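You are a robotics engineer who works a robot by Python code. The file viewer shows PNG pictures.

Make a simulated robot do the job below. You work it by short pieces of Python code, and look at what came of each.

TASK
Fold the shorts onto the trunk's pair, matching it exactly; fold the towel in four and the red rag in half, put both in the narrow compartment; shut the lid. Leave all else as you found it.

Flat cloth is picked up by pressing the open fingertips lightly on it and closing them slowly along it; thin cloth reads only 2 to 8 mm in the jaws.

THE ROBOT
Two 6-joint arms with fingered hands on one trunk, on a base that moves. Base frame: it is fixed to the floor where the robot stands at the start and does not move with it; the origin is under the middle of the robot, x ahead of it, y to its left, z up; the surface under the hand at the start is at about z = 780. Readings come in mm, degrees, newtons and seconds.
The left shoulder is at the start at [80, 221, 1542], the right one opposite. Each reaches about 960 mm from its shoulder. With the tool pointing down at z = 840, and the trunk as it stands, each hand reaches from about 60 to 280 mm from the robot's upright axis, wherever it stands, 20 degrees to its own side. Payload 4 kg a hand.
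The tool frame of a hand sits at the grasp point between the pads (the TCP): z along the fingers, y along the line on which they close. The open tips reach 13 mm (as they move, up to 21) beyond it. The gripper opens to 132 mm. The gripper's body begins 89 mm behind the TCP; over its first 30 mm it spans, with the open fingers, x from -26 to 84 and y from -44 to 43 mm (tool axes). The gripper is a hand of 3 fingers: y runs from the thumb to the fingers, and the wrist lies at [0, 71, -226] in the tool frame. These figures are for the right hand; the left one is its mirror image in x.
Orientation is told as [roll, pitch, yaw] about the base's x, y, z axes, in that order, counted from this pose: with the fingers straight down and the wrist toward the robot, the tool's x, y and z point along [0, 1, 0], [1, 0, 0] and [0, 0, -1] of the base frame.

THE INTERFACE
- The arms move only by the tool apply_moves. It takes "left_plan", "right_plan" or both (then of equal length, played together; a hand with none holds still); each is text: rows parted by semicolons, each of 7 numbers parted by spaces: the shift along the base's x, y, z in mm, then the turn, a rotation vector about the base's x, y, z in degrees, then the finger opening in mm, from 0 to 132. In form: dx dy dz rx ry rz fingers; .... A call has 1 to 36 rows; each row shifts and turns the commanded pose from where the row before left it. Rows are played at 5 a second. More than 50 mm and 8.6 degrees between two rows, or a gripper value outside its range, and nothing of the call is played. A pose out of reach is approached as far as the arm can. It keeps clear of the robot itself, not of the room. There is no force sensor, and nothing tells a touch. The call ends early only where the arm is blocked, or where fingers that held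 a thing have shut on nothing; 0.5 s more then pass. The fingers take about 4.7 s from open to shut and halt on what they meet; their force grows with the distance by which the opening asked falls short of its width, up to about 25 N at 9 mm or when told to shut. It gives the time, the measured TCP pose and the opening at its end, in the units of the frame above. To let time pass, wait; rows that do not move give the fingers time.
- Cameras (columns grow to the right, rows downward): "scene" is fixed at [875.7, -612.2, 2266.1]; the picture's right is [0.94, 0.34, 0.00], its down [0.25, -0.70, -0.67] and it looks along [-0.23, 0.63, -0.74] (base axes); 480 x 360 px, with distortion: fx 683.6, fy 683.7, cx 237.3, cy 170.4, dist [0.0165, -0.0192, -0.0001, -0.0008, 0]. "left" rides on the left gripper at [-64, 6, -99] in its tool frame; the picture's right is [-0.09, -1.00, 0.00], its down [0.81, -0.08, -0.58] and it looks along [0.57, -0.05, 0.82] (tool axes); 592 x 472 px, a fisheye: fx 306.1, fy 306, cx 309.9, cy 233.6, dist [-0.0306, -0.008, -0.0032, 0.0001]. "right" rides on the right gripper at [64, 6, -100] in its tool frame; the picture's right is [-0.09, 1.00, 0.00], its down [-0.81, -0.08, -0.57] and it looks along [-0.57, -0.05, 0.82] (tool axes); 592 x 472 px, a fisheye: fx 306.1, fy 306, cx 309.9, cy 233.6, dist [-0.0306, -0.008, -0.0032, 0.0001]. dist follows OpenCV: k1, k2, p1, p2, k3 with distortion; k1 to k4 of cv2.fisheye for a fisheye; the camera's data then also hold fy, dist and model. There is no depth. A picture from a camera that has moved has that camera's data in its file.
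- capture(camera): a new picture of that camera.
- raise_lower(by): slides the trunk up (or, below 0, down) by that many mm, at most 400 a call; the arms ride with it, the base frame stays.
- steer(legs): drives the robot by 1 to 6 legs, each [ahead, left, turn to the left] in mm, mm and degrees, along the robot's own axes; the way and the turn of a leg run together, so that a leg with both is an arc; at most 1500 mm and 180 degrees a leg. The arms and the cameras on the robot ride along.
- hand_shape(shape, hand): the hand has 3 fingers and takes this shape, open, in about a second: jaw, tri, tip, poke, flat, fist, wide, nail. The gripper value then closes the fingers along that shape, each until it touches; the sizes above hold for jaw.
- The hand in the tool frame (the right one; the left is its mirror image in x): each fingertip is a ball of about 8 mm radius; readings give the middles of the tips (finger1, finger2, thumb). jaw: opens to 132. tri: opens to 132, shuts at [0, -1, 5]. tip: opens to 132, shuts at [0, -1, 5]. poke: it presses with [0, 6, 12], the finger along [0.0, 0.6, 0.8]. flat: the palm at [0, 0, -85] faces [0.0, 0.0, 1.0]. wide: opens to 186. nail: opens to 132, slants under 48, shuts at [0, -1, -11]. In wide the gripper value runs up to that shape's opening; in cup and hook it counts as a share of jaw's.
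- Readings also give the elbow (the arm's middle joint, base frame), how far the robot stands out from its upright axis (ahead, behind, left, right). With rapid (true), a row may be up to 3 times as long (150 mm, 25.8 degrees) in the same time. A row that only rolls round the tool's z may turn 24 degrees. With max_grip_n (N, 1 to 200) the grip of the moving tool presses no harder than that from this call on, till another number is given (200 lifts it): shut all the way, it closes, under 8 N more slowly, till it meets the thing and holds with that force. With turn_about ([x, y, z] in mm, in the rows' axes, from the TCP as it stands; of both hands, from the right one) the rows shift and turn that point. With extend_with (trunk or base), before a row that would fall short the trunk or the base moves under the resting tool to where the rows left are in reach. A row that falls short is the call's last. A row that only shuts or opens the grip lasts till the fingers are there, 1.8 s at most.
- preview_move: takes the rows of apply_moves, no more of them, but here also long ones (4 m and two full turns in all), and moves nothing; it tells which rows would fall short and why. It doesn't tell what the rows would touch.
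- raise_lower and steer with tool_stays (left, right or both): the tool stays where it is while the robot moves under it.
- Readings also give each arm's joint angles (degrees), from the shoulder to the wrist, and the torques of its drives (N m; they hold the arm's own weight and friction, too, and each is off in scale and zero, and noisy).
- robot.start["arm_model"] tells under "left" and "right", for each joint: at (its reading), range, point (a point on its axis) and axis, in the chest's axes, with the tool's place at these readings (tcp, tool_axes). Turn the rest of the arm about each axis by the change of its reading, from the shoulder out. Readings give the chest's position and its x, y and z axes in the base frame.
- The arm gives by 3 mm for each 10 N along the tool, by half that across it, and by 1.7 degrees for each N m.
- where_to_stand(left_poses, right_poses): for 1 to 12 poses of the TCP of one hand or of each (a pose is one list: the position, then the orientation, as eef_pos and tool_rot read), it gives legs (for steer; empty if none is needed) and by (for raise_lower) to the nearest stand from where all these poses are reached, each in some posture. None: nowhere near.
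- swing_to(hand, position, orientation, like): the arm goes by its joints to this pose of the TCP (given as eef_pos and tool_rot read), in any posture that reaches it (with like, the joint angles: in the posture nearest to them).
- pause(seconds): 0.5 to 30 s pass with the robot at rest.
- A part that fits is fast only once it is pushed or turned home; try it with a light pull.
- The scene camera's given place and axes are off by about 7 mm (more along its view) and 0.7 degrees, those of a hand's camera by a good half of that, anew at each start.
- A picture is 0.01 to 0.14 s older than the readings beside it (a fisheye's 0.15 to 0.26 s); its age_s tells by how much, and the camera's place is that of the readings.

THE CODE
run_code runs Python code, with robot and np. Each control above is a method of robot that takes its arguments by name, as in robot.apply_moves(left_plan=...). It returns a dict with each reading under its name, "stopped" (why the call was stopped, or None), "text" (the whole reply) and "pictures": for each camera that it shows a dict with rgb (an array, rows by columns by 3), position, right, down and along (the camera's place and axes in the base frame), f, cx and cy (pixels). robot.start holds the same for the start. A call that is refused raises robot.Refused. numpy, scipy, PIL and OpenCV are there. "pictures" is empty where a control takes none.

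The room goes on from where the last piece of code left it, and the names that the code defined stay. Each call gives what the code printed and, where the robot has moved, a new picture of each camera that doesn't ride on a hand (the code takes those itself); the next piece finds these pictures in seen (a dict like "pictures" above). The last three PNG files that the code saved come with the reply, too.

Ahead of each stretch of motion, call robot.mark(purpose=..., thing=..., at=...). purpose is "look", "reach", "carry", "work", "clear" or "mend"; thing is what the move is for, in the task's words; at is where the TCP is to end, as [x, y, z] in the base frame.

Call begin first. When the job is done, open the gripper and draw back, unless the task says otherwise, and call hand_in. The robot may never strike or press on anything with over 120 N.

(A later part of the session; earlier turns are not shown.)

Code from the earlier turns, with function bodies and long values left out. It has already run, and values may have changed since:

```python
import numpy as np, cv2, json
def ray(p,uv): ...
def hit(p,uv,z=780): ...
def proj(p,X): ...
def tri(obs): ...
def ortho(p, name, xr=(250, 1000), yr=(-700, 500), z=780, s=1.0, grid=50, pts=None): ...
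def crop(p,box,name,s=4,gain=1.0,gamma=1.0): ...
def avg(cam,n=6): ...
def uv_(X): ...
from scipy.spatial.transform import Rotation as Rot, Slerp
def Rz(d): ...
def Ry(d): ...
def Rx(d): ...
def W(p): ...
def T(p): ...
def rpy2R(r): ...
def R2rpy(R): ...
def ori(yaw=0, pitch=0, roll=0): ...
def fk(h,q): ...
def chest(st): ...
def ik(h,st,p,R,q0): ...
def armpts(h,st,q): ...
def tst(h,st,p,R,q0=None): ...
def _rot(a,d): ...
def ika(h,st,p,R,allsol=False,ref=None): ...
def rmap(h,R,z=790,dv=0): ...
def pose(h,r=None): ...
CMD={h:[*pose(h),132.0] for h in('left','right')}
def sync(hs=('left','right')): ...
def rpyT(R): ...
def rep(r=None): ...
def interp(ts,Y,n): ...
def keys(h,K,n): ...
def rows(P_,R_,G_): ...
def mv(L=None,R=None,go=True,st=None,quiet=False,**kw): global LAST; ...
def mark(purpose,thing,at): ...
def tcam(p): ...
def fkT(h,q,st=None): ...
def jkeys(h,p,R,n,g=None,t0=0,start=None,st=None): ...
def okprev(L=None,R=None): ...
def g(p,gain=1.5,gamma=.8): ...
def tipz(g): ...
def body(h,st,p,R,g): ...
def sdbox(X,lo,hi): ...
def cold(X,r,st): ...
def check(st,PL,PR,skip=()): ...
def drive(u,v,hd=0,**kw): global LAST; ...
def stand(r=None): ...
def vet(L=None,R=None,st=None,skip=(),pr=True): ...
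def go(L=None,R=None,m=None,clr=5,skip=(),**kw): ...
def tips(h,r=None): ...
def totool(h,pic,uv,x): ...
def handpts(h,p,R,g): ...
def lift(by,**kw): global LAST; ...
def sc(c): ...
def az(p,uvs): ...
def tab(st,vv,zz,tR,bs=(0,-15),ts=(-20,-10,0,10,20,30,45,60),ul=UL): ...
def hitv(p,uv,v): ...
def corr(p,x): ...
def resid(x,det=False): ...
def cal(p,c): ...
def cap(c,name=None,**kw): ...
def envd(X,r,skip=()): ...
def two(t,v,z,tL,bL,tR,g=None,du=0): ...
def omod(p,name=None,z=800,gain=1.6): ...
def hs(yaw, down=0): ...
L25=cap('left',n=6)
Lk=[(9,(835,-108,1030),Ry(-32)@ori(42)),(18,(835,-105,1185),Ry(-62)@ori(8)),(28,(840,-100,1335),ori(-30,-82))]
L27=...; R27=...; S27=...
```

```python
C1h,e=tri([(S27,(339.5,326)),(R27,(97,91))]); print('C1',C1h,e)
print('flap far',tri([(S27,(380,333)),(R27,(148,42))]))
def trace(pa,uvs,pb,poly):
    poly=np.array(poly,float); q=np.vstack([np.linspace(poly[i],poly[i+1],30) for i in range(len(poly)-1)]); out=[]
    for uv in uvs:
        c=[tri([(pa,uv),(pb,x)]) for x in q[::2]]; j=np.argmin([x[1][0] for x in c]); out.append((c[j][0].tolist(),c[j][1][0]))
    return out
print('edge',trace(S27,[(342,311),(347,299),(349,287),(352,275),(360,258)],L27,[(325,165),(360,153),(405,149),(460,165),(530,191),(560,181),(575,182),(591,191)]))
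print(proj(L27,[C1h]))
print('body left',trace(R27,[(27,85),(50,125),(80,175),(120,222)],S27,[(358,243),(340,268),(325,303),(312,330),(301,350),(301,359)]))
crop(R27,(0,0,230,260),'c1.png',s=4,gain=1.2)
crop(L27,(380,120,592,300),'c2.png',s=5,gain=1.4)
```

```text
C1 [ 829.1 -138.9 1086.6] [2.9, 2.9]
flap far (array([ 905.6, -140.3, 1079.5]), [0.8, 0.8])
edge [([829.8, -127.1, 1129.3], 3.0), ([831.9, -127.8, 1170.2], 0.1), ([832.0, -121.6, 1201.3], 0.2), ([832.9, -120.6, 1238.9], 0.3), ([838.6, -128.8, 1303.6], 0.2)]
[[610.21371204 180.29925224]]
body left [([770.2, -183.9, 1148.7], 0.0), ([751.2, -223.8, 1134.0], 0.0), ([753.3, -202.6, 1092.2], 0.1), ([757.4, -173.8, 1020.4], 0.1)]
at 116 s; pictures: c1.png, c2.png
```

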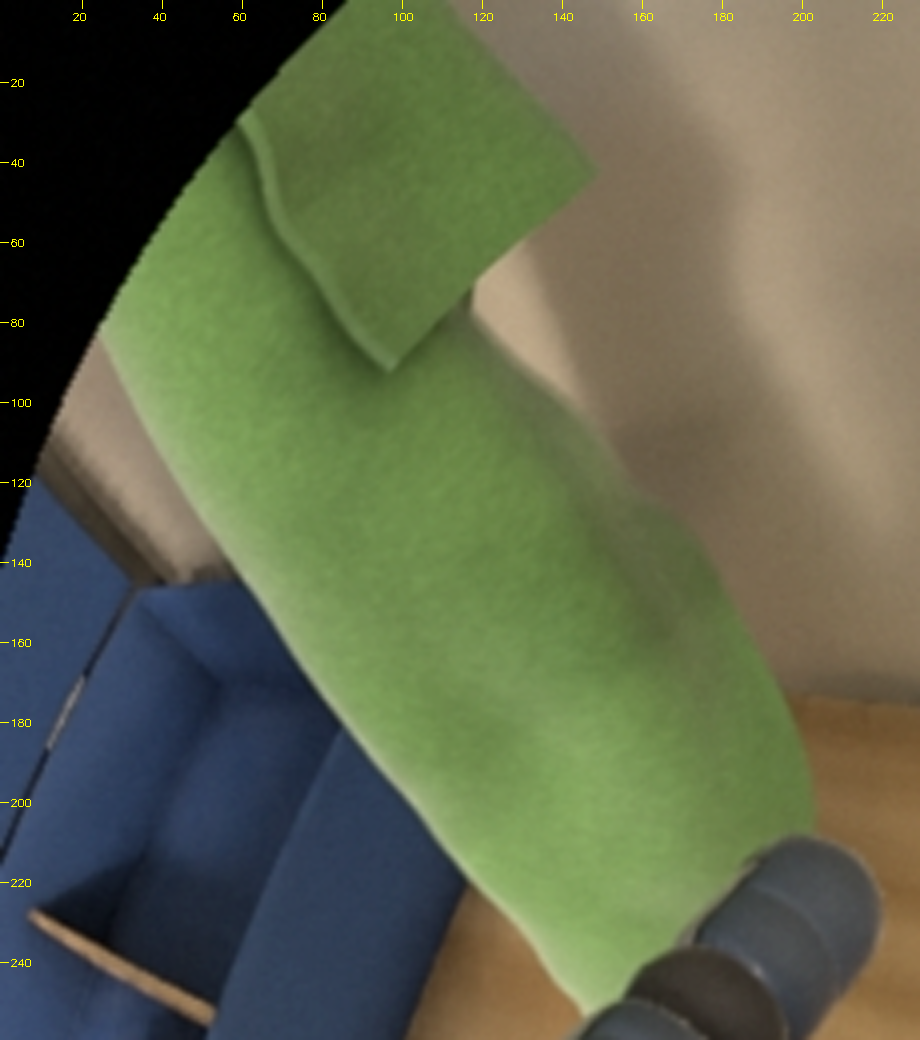

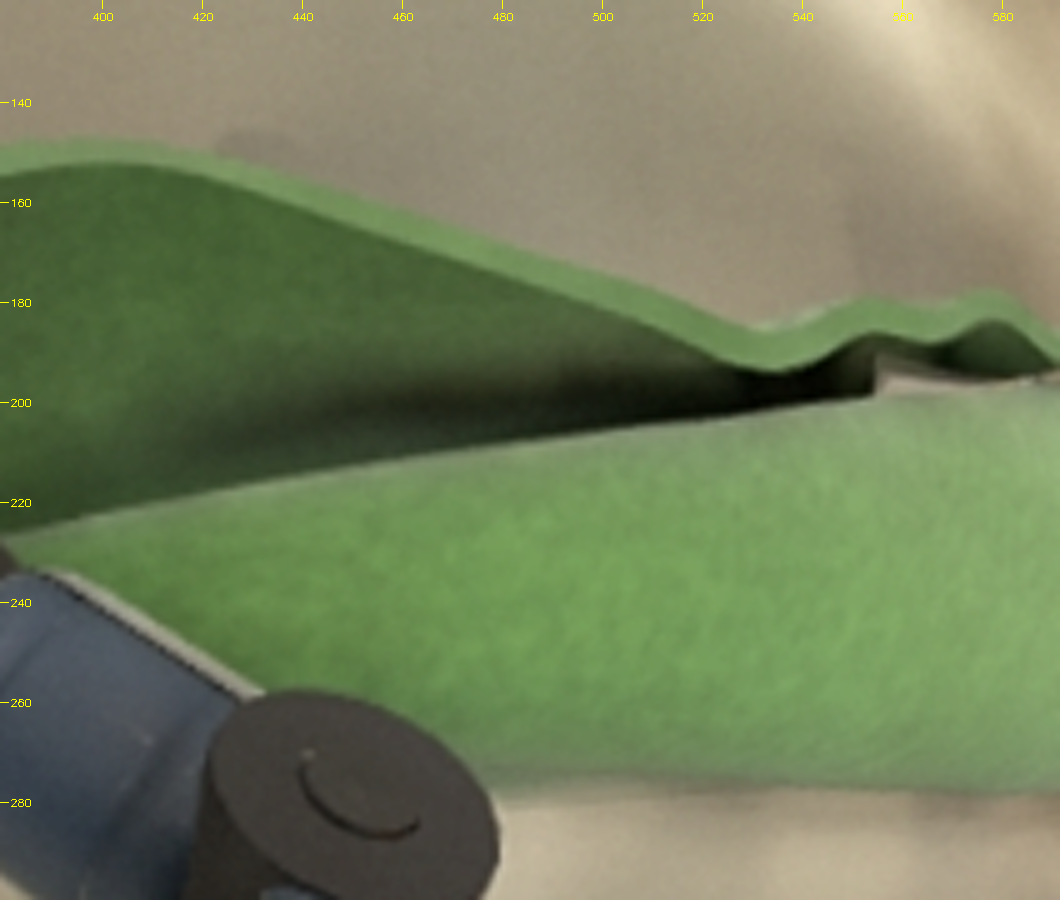

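```python
def tcp_for_thumb(th,R,g): return np.array(th,float)-R@np.array([0,-(8.5+g/2),4])
Rg=hs(22,5)
pre=tcp_for_thumb((772,-142,1112),Rg,44)
Rk=[(13,pre,Rg,44)]
if go(None,Rk,('reach','towel',pre)):
    L28=cap('left','l.png',gain=1.3,n=1); R28=cap('right','r.png',gain=1.3,n=2); S28=cap('scene',n=2)
    crop(S28,(240,200,420,360),'c1.png',s=6,gain=1.5); print(tips('right').round(0))
```

```text
{'mL': (16, 0), 'mR': (33, 0), 'arms': (161, 13), 'col': (28, 3), 'env': (96, 'Lwallb', 0), 'step': [17.5, 3.0]}
t 121.3 stopped None stand (256.6, -114.3, 0.3, 1584.5)
  left [ 840.5 -101.  1334.5] [  0.  -82.1 -30.1] dev [ 0.5 -1.  -0.5] grip 6.9 tipz [1332.2 1333.6 1321.2] q [-18.   5. 131.   8. -95.  -8.] tq [-2.1 11.6  3.4  0.   0.8  0.1]
  right [ 780.6 -172.9 1111.5] [ 85.1   0.2 -68. ] dev [ 0.9 -1.2 -0.8] grip 43.2 tipz [1114.9 1091.5 1104. ] q [ -2. -17.  99.  90. -60.  -4.] tq [0.2 7.2 7.3 0.8 0.2 0.1]
[[ 797. -199. 1123.]
 [ 796. -199. 1099.]
 [ 773. -142. 1112.]]
at 122 s; pictures: scene, l.png, r.png, c1.png
```

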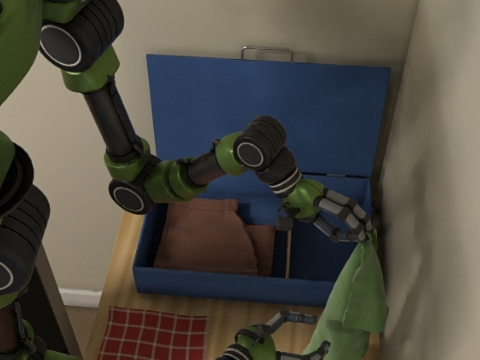

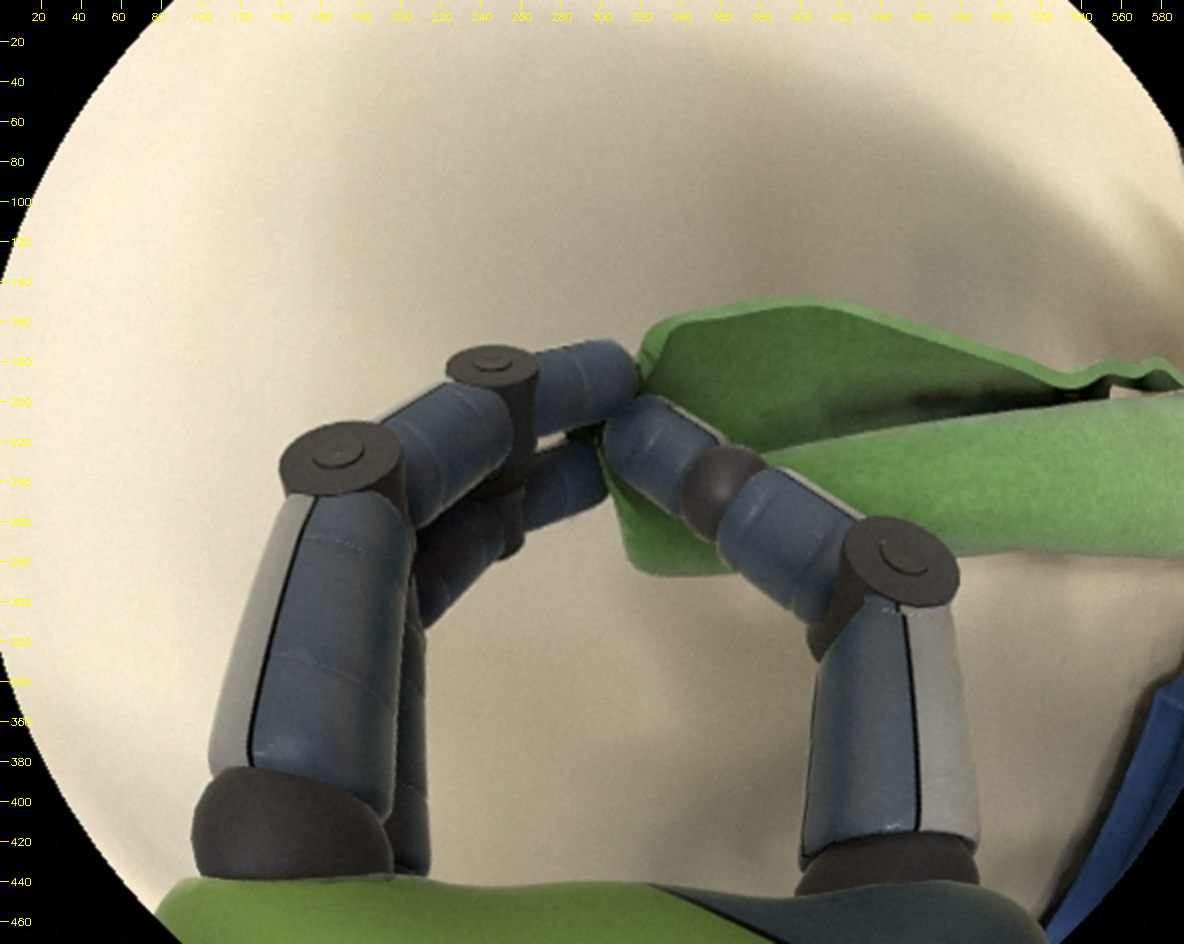

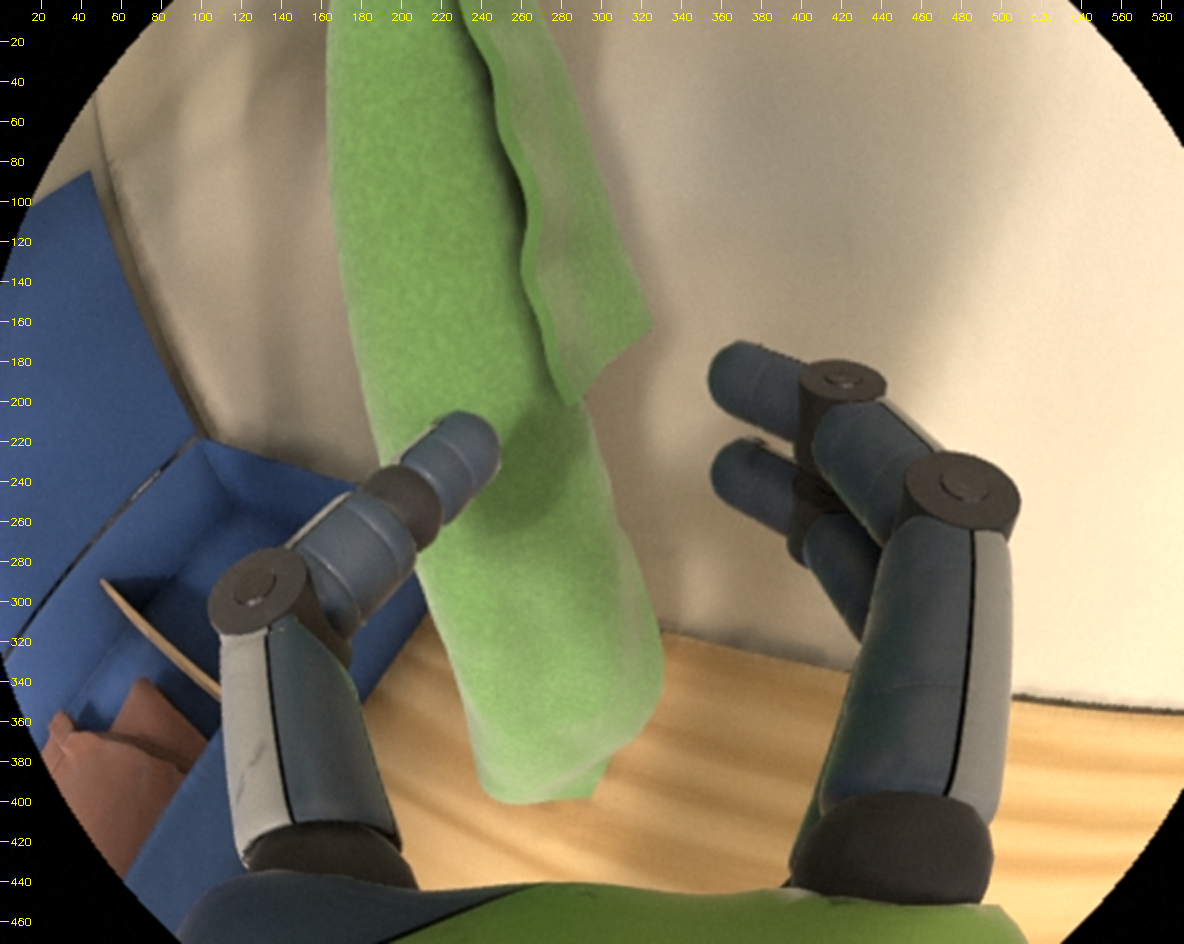

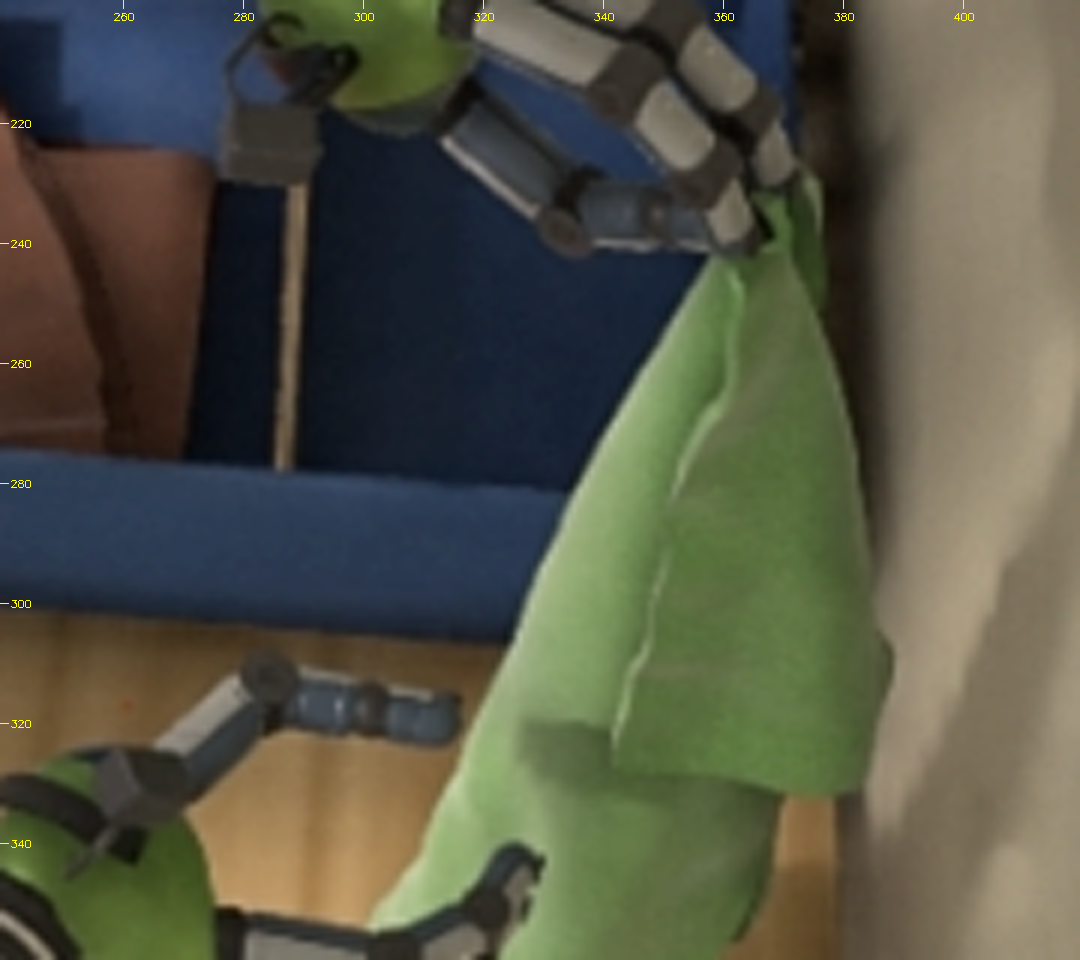

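```python
print('C1',tri([(S28,(342,328)),(R28,(284,202))]),'edge',trace(S28,[(343,317),(346.5,308),(349,297)],R28,[(284,202),(274,175),(264,140),(266,100),(252,60),(240,20)]),'far',tri([(S28,(381,331)),(R28,(325,161))]))
Rk=[(6,tcp_for_thumb((802,-119,1112),Rg,44)),(13,tcp_for_thumb((850,-117,1112),Rg,44))]
if go(None,Rk,('reach','towel',Rk[-1][1])):
    R29=cap('right','r.png',gain=1.3,n=2); S29=cap('scene',n=2)
    crop(S29,(240,200,420,360),'c1.png',s=6,gain=1.5); print(tips('right').round(0))
```

```text
C1 (array([ 832.1, -137.2, 1082.7]), [1.1, 1.1]) edge [([831.0, -132.0, 1112.6], 0.1), ([833.2, -134.6, 1150.2], 0.1), ([834.7, -128.1, 1178.2], 0.0)] far (array([ 909.2, -134.4, 1073.9]), [1.0, 1.0])
{'mL': (16, 0), 'mR': (48, 0), 'arms': (133, 13), 'col': (54, 0), 'env': (73, 'Rwallb', 13), 'step': [9.1, 0.0]}
t 124.8 stopped None stand (256.6, -114.3, 0.3, 1584.5)
  left [ 840.4 -101.  1334.6] [  0.  -82.1 -30.1] dev [ 0.4 -1.  -0.4] grip 6.9 tipz [1332.3 1333.9 1321.3] q [-18.   5. 131.   8. -95.  -8.] tq [-2.1 10.6  3.3  0.   0.7  0.2]
  right [ 858.5 -147.7 1111.6] [ 85.1   0.2 -68. ] dev [ 0.8 -1.  -0.7] grip 43.6 tipz [1115.  1091.6 1104.1] q [ -6.  -5.  89.  90. -56.  -2.] tq [ 1.  10.7  8.1  0.6  0.2  0.2]
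[[ 875. -173. 1123.]
 [ 874. -174. 1100.]
 [ 850. -117. 1112.]]
at 126 s; pictures: scene, r.png, c1.png
```

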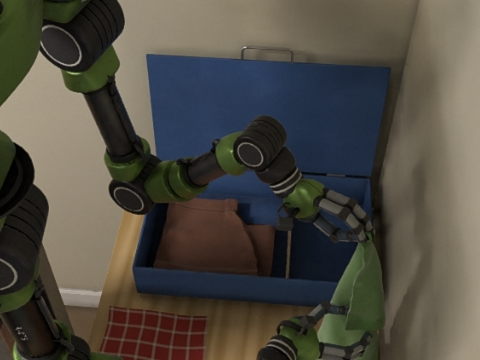

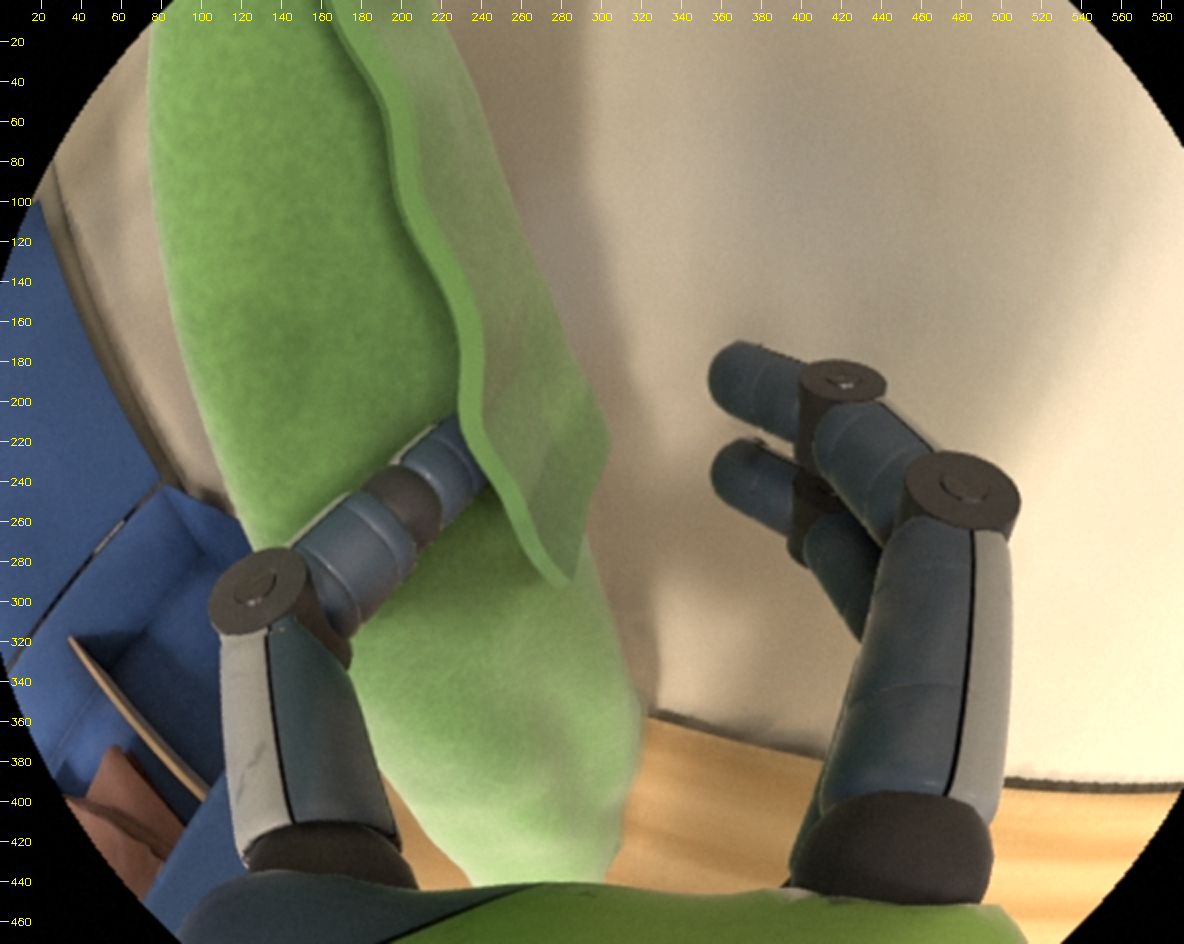

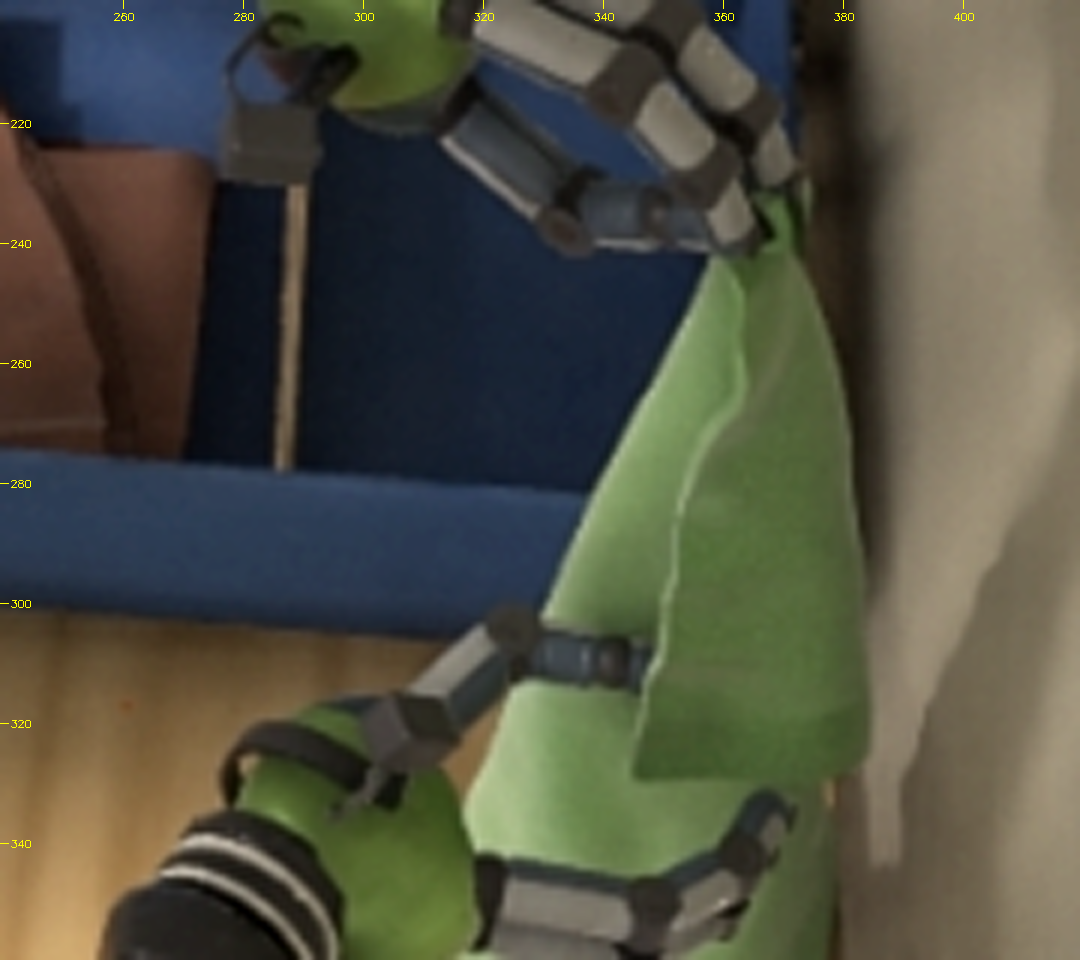

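```python
Rk=[(3,tcp_for_thumb((859,-118,1109),Rg,36),None,36),(11,tcp_for_thumb((860,-122,1109),Rg,0),None,0),(14,None)]
if go(None,Rk,('reach','towel',Rk[1][1])):
    R30=cap('right','r.png',gain=1.3,n=2); S30=cap('scene',n=2)
    crop(S30,(240,200,420,360),'c1.png',s=6,gain=1.5); print(tips('right').round(0))
```

```text
{'mL': (16, 0), 'mR': (58, 0), 'arms': (125, 11), 'col': (107, 0), 'env': (67, 'Rwallb', 3), 'step': [4.0, 0.0]}
t 130.8 stopped None stand (256.6, -114.3, 0.3, 1584.5)
  left [ 840.4 -100.9 1334.5] [  0.  -82.1 -30.1] dev [ 0.4 -0.9 -0.5] grip 6.9 tipz [1332.2 1334.4 1321.2] q [-18.   5. 131.   8. -95.  -8.] tq [-1.6 11.3  4.1 -0.   0.7  0.1]
  right [ 860.7 -132.7 1109.1] [ 85.1   0.1 -68. ] dev [ 1.2 -1.3 -0.2] grip 5.9 tipz [1112.9 1089.1 1101.2] q [ -8.  -4.  88.  91. -54.  -3.] tq [ 0.4 11.   7.5  0.6  0.3  0.1]
[[ 867. -137. 1121.]
 [ 866. -138. 1097.]
 [ 860. -127. 1109.]]
at 132 s; pictures: scene, r.png, c1.png
```

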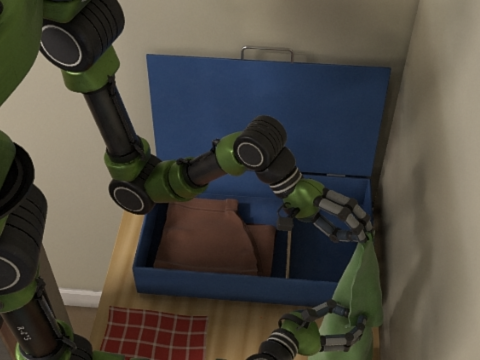

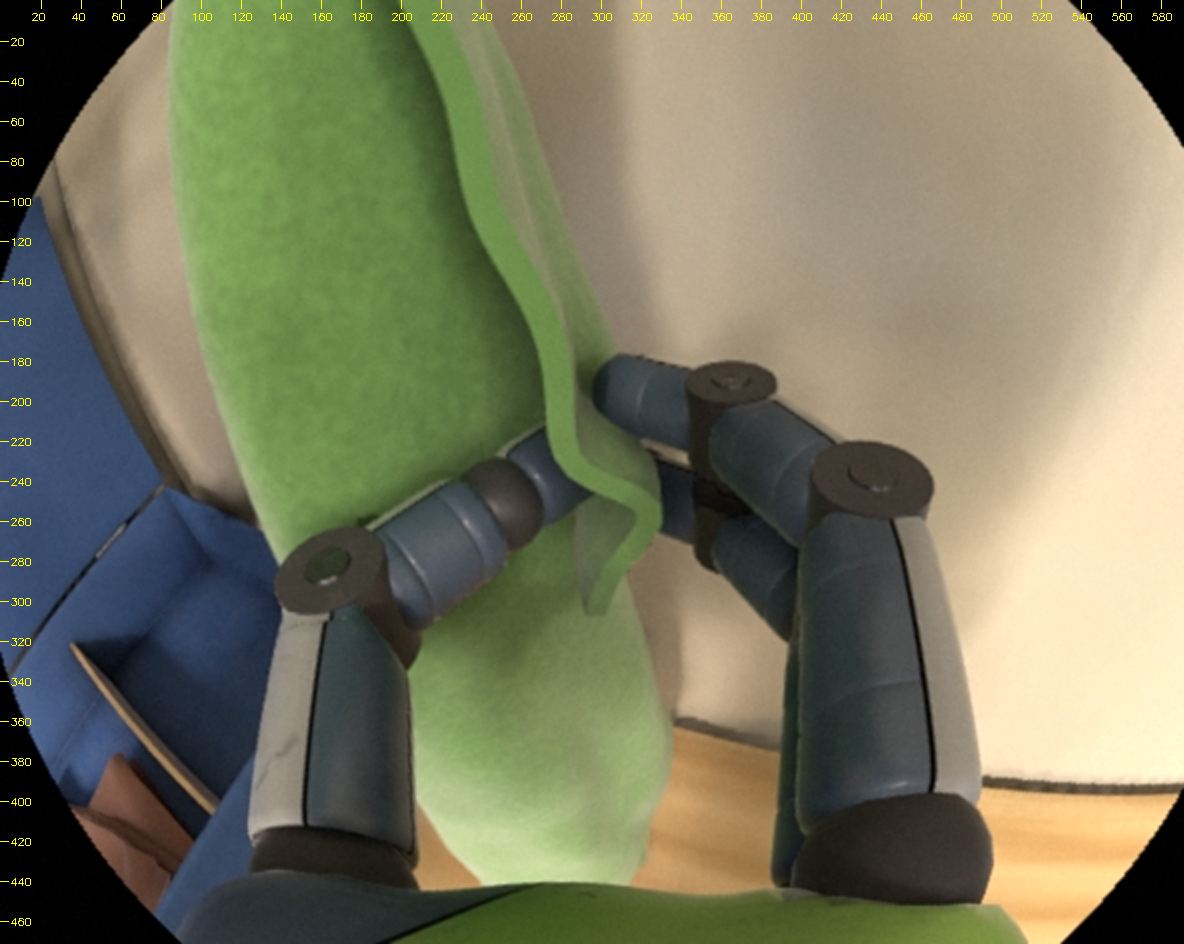

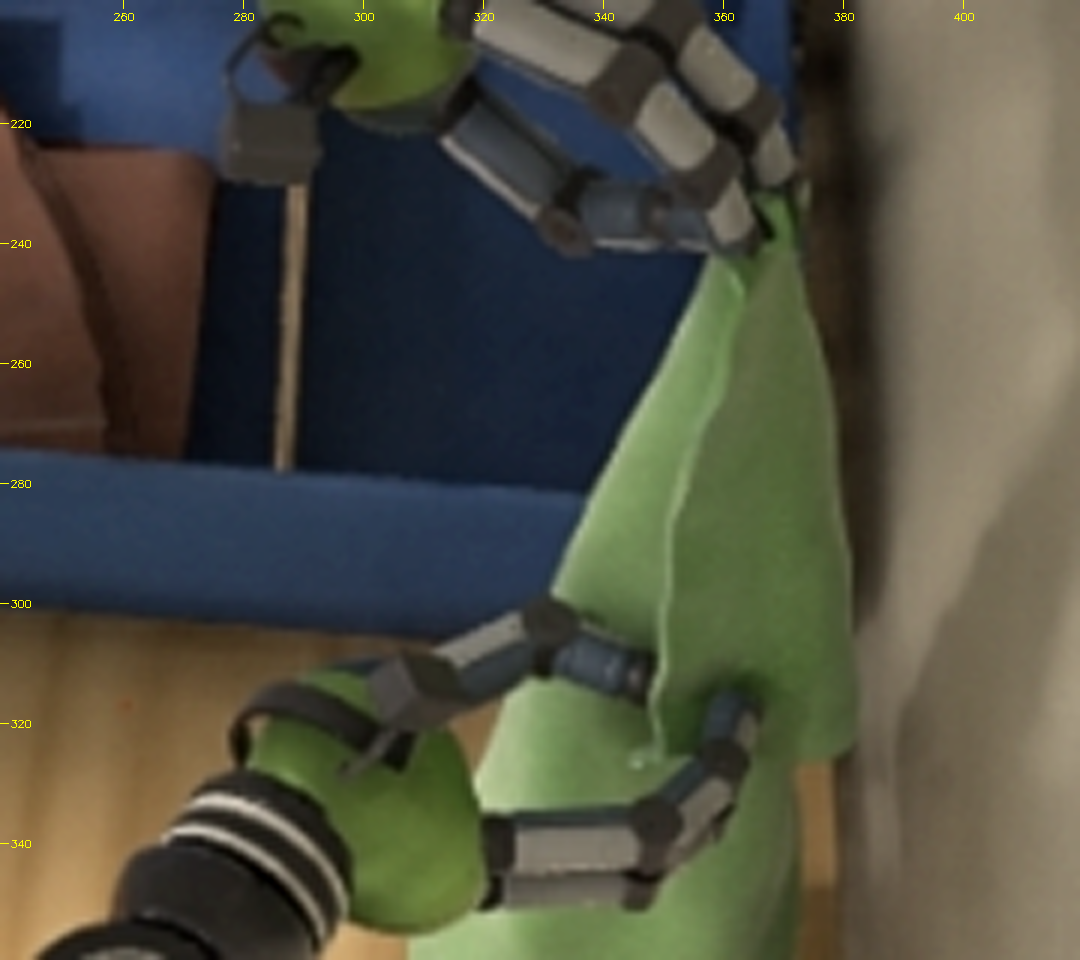

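```python
def slerp(R0_,R1_,f): return Rot.from_rotvec(Rot.from_matrix(R1_@R0_.T).as_rotvec()*f).as_matrix()@R0_
pl0=CMD['left'][0].copy(); Rl0=CMD['left'][1].copy(); Rr0=CMD['right'][1].copy(); pl1=np.array([845,-5,1340.]); Rl1=ori(-42,-82); Rr1=ori(12,-80)
Lk=[];Rk=[]
for t,f in [(6,.25),(11,.5),(16,.75),(23,1.)]:
    a=np.radians(8+82*f); pl=pl0+(pl1-pl0)*f; rad=226+4*f*f
    Lk.append((t,pl,slerp(Rl0,Rl1,f))); Rk.append((t,pl+[20*(1-f),-rad*np.sin(a),-rad*np.cos(a)],slerp(Rr0,Rr1,f)))
if go(Lk,Rk,('work','spread the towel',Rk[-1][1])):
    L31=cap('left','l.png',gain=1.2,n=1); R31=cap('right','r.png',gain=1.2,n=1); S31=cap('scene',n=1)
    crop(S31,(240,160,440,360),'c1.png',s=5,gain=1.5)
```

```text
{'mL': (12, 21), 'mR': (10, 23), 'arms': (125, 0), 'col': (94, 9), 'env': (79, 'Rwallb', 0), 'step': [15.5, 4.9]}
t 137.2 stopped None stand (256.6, -114.3, 0.3, 1584.5)
  left [ 845.4   -6.4 1340.2] [  0.8 -82.  -42.6] dev [ 0.4 -1.4  0.2] grip 6.9 tipz [1337.9 1339.3 1326.9] q [   4.    8.  129.   30. -103.  -30.] tq [-1.8 12.3  2.9  0.   0.5  0.2]
  right [ 846.5 -235.6 1339.9] [  1.  -79.8  11.1] dev [ 1.5 -0.6 -0.1] grip 5.9 tipz [1337.4 1338.1 1326. ] q [ -10.    3.  137.    2. -100.   -1.] tq [ 0.6 12.5  6.  -0.4  1.2  0.5]
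at 139 s; pictures: scene, l.png, r.png, c1.png
```

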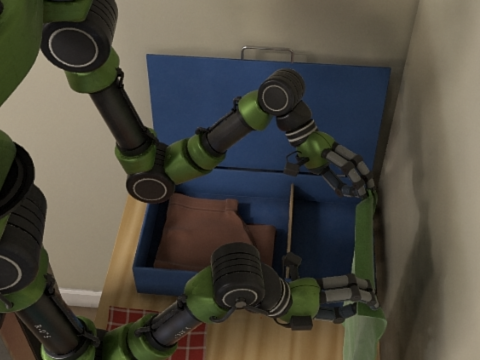

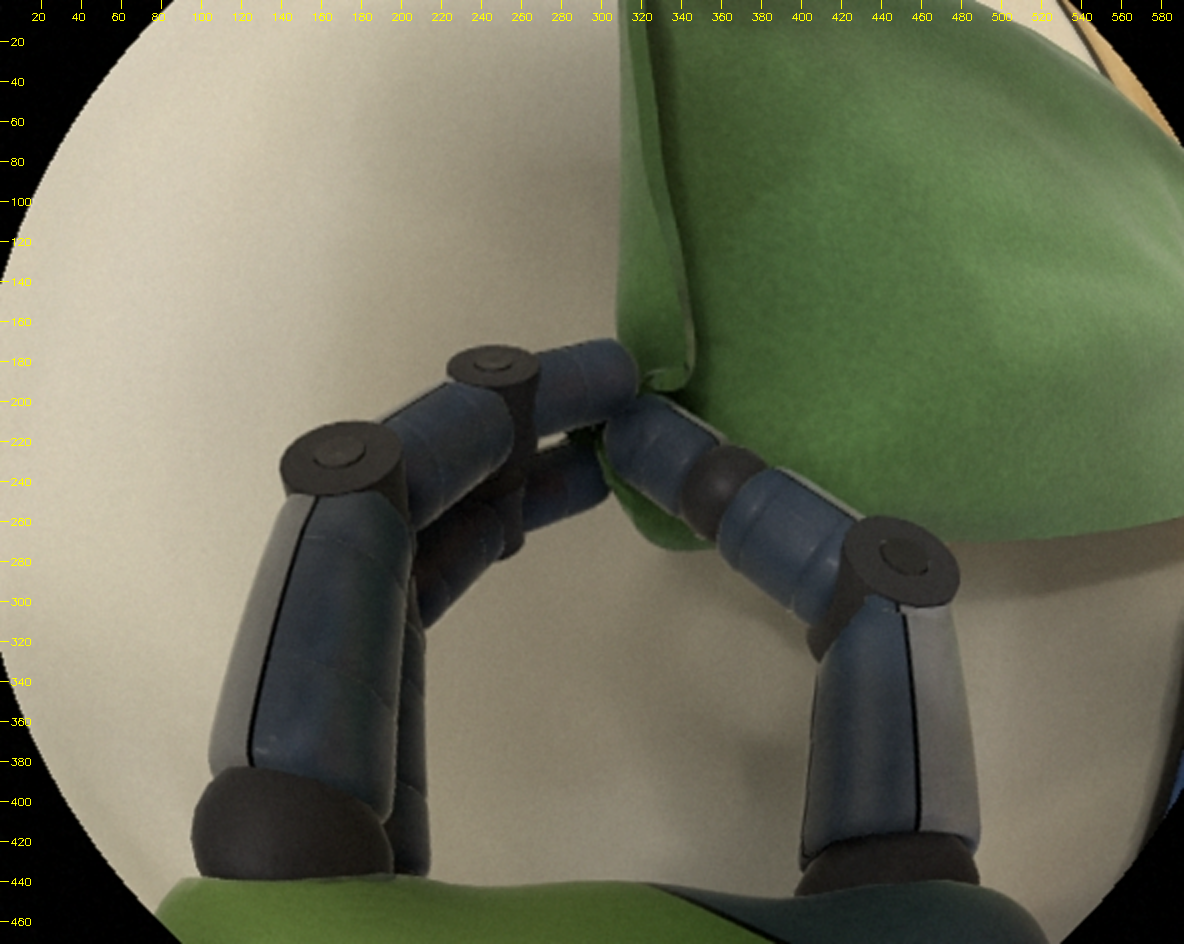

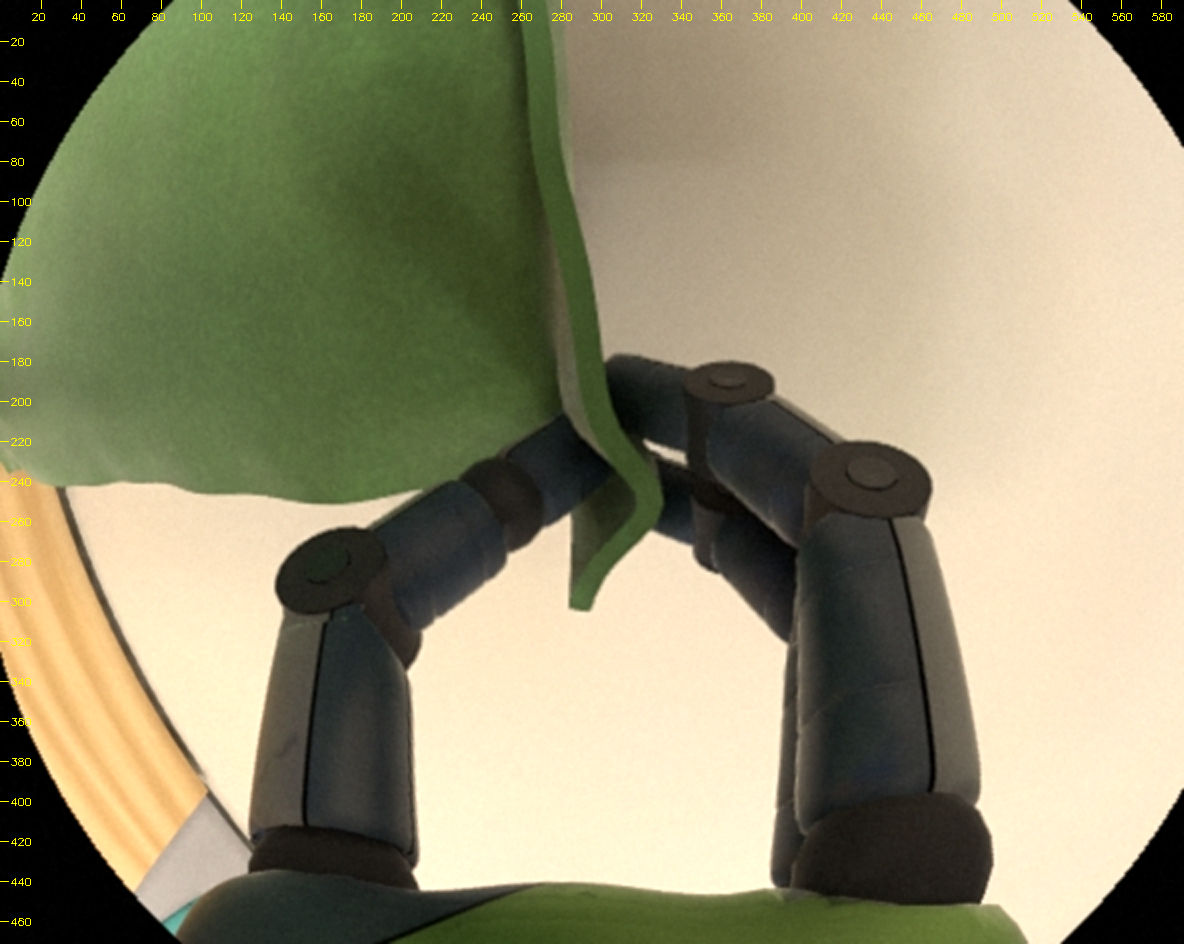

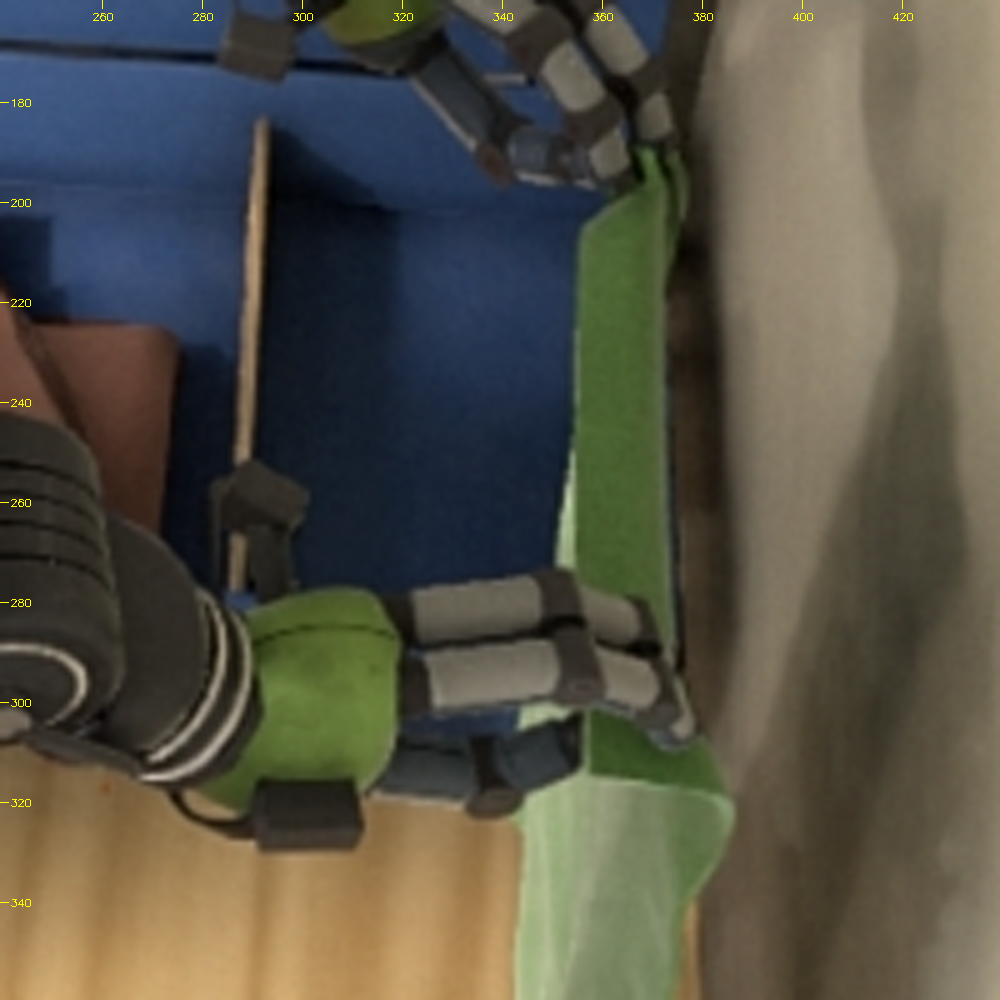

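```python
def hitu(p,uv,u):
    d=ray(p,uv); o=p['position']; return (o+d*((u-o[0])/d[:,0])[:,None]).round(0)
for u in (820,850,880,910): print(u,hitu(R28,[(296,398),(255,401),(240,390),(331,335)],u).tolist())
crop(R28,(200,280,360,440),'c1.png',s=6,gain=1.2)
crop(S27,(280,300,400,360),'c2.png',s=7,gain=1.4)
for u in (845,860): print(hitu(R31,[(20,242),(100,245),(170,251)],u).tolist(),hitu(L31,[(590,259),(480,270)],u).tolist())
```

```text
820 [[820.0, -99.0, 723.0], [820.0, 17.0, 574.0], [820.0, 40.0, 618.0], [820.0, -166.0, 961.0]]
850 [[850.0, -70.0, 612.0], [850.0, 74.0, 426.0], [850.0, 102.0, 481.0], [850.0, -153.0, 906.0]]
880 [[880.0, -41.0, 500.0], [880.0, 131.0, 279.0], [880.0, 164.0, 344.0], [880.0, -140.0, 852.0]]
910 [[910.0, -12.0, 388.0], [910.0, 188.0, 131.0], [910.0, 226.0, 208.0], [910.0, -127.0, 797.0]]
[[845.0, -257.0, 1052.0], [845.0, -250.0, 1213.0], [845.0, -250.0, 1273.0]] [[845.0, 21.0, 1125.0], [845.0, 19.0, 1257.0]]
[[860.0, -266.0, 1009.0], [860.0, -258.0, 1192.0], [860.0, -258.0, 1260.0]] [[860.0, 22.0, 1095.0], [860.0, 20.0, 1244.0]]
at 139 s; pictures: c1.png, c2.png
```

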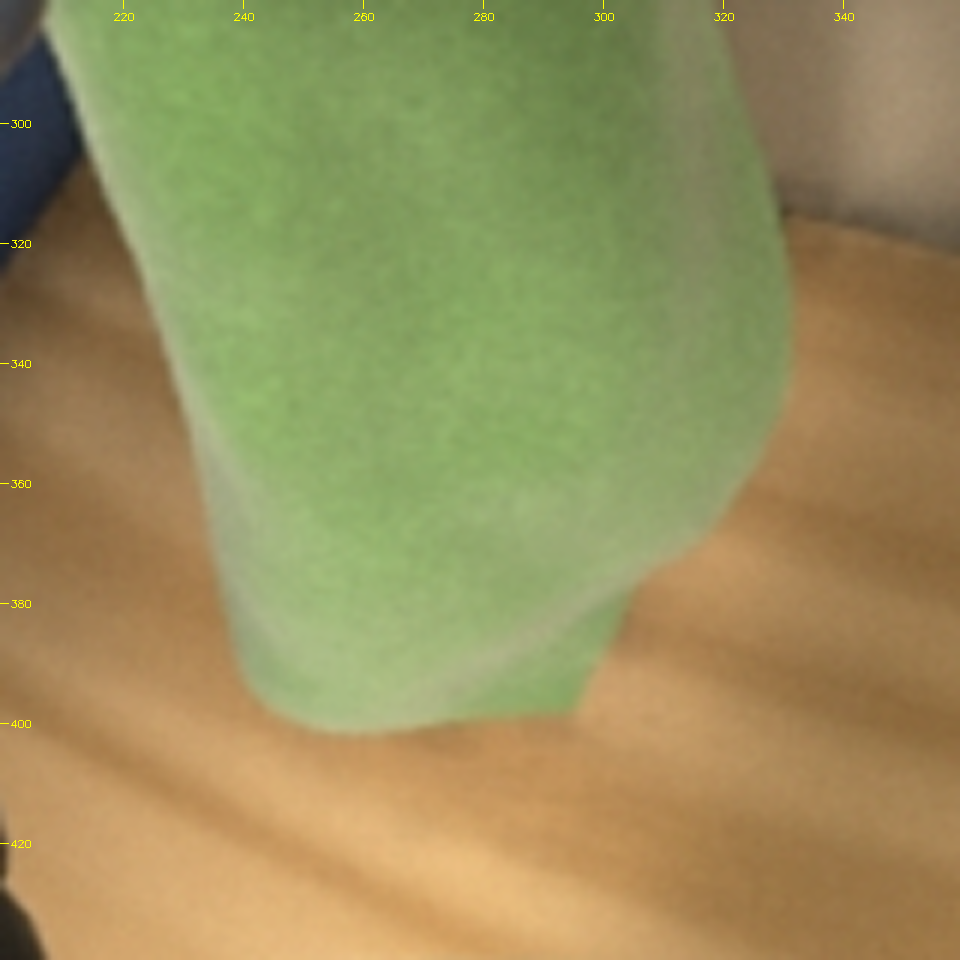

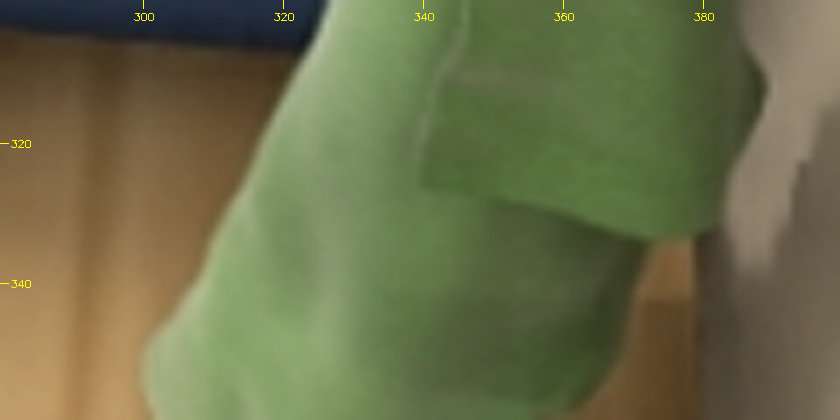

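```python
Lk=[(9,(872,-5,1262),ori(-38,-66))]; Rk=[(9,(872,-236,1262),ori(8,-63))]
if go(Lk,Rk,('work','spread the towel',Rk[-1][1])):
    L32=cap('left','l.png',gain=1.2,n=2); R32=cap('right','r.png',gain=1.2,n=2); S32=cap('scene',n=1)
    crop(S32,(240,160,440,360),'c1.png',s=5,gain=1.5)
```

```text
{'mL': (6, 9), 'mR': (5, 8), 'arms': (143, 9), 'col': (125, 0), 'env': (62, 'Lwallb', 9), 'step': [13.7, 2.9]}
t 142.0 stopped None stand (256.6, -114.3, 0.3, 1584.5)
  left [ 872.5   -6.6 1262.1] [ -0.2 -66.3 -37.9] dev [ 0.5 -1.6  0.1] grip 6.6 tipz [1258.5 1260.  1248.2] q [  -1.   11.  120.   17. -108.  -29.] tq [-0.6 13.6  3.1 -0.4  0.6  0.4]
  right [ 873.6 -237.1 1261.6] [ -0.3 -63.    8.5] dev [ 1.6 -1.1 -0.4] grip 5.6 tipz [1257.6 1258.2 1247.9] q [ -11.    9.  124.   -1. -110.    2.] tq [ 1.2 15.   6.7 -0.8  0.9  0.5]
at 144 s; pictures: scene, l.png, r.png, c1.png
```

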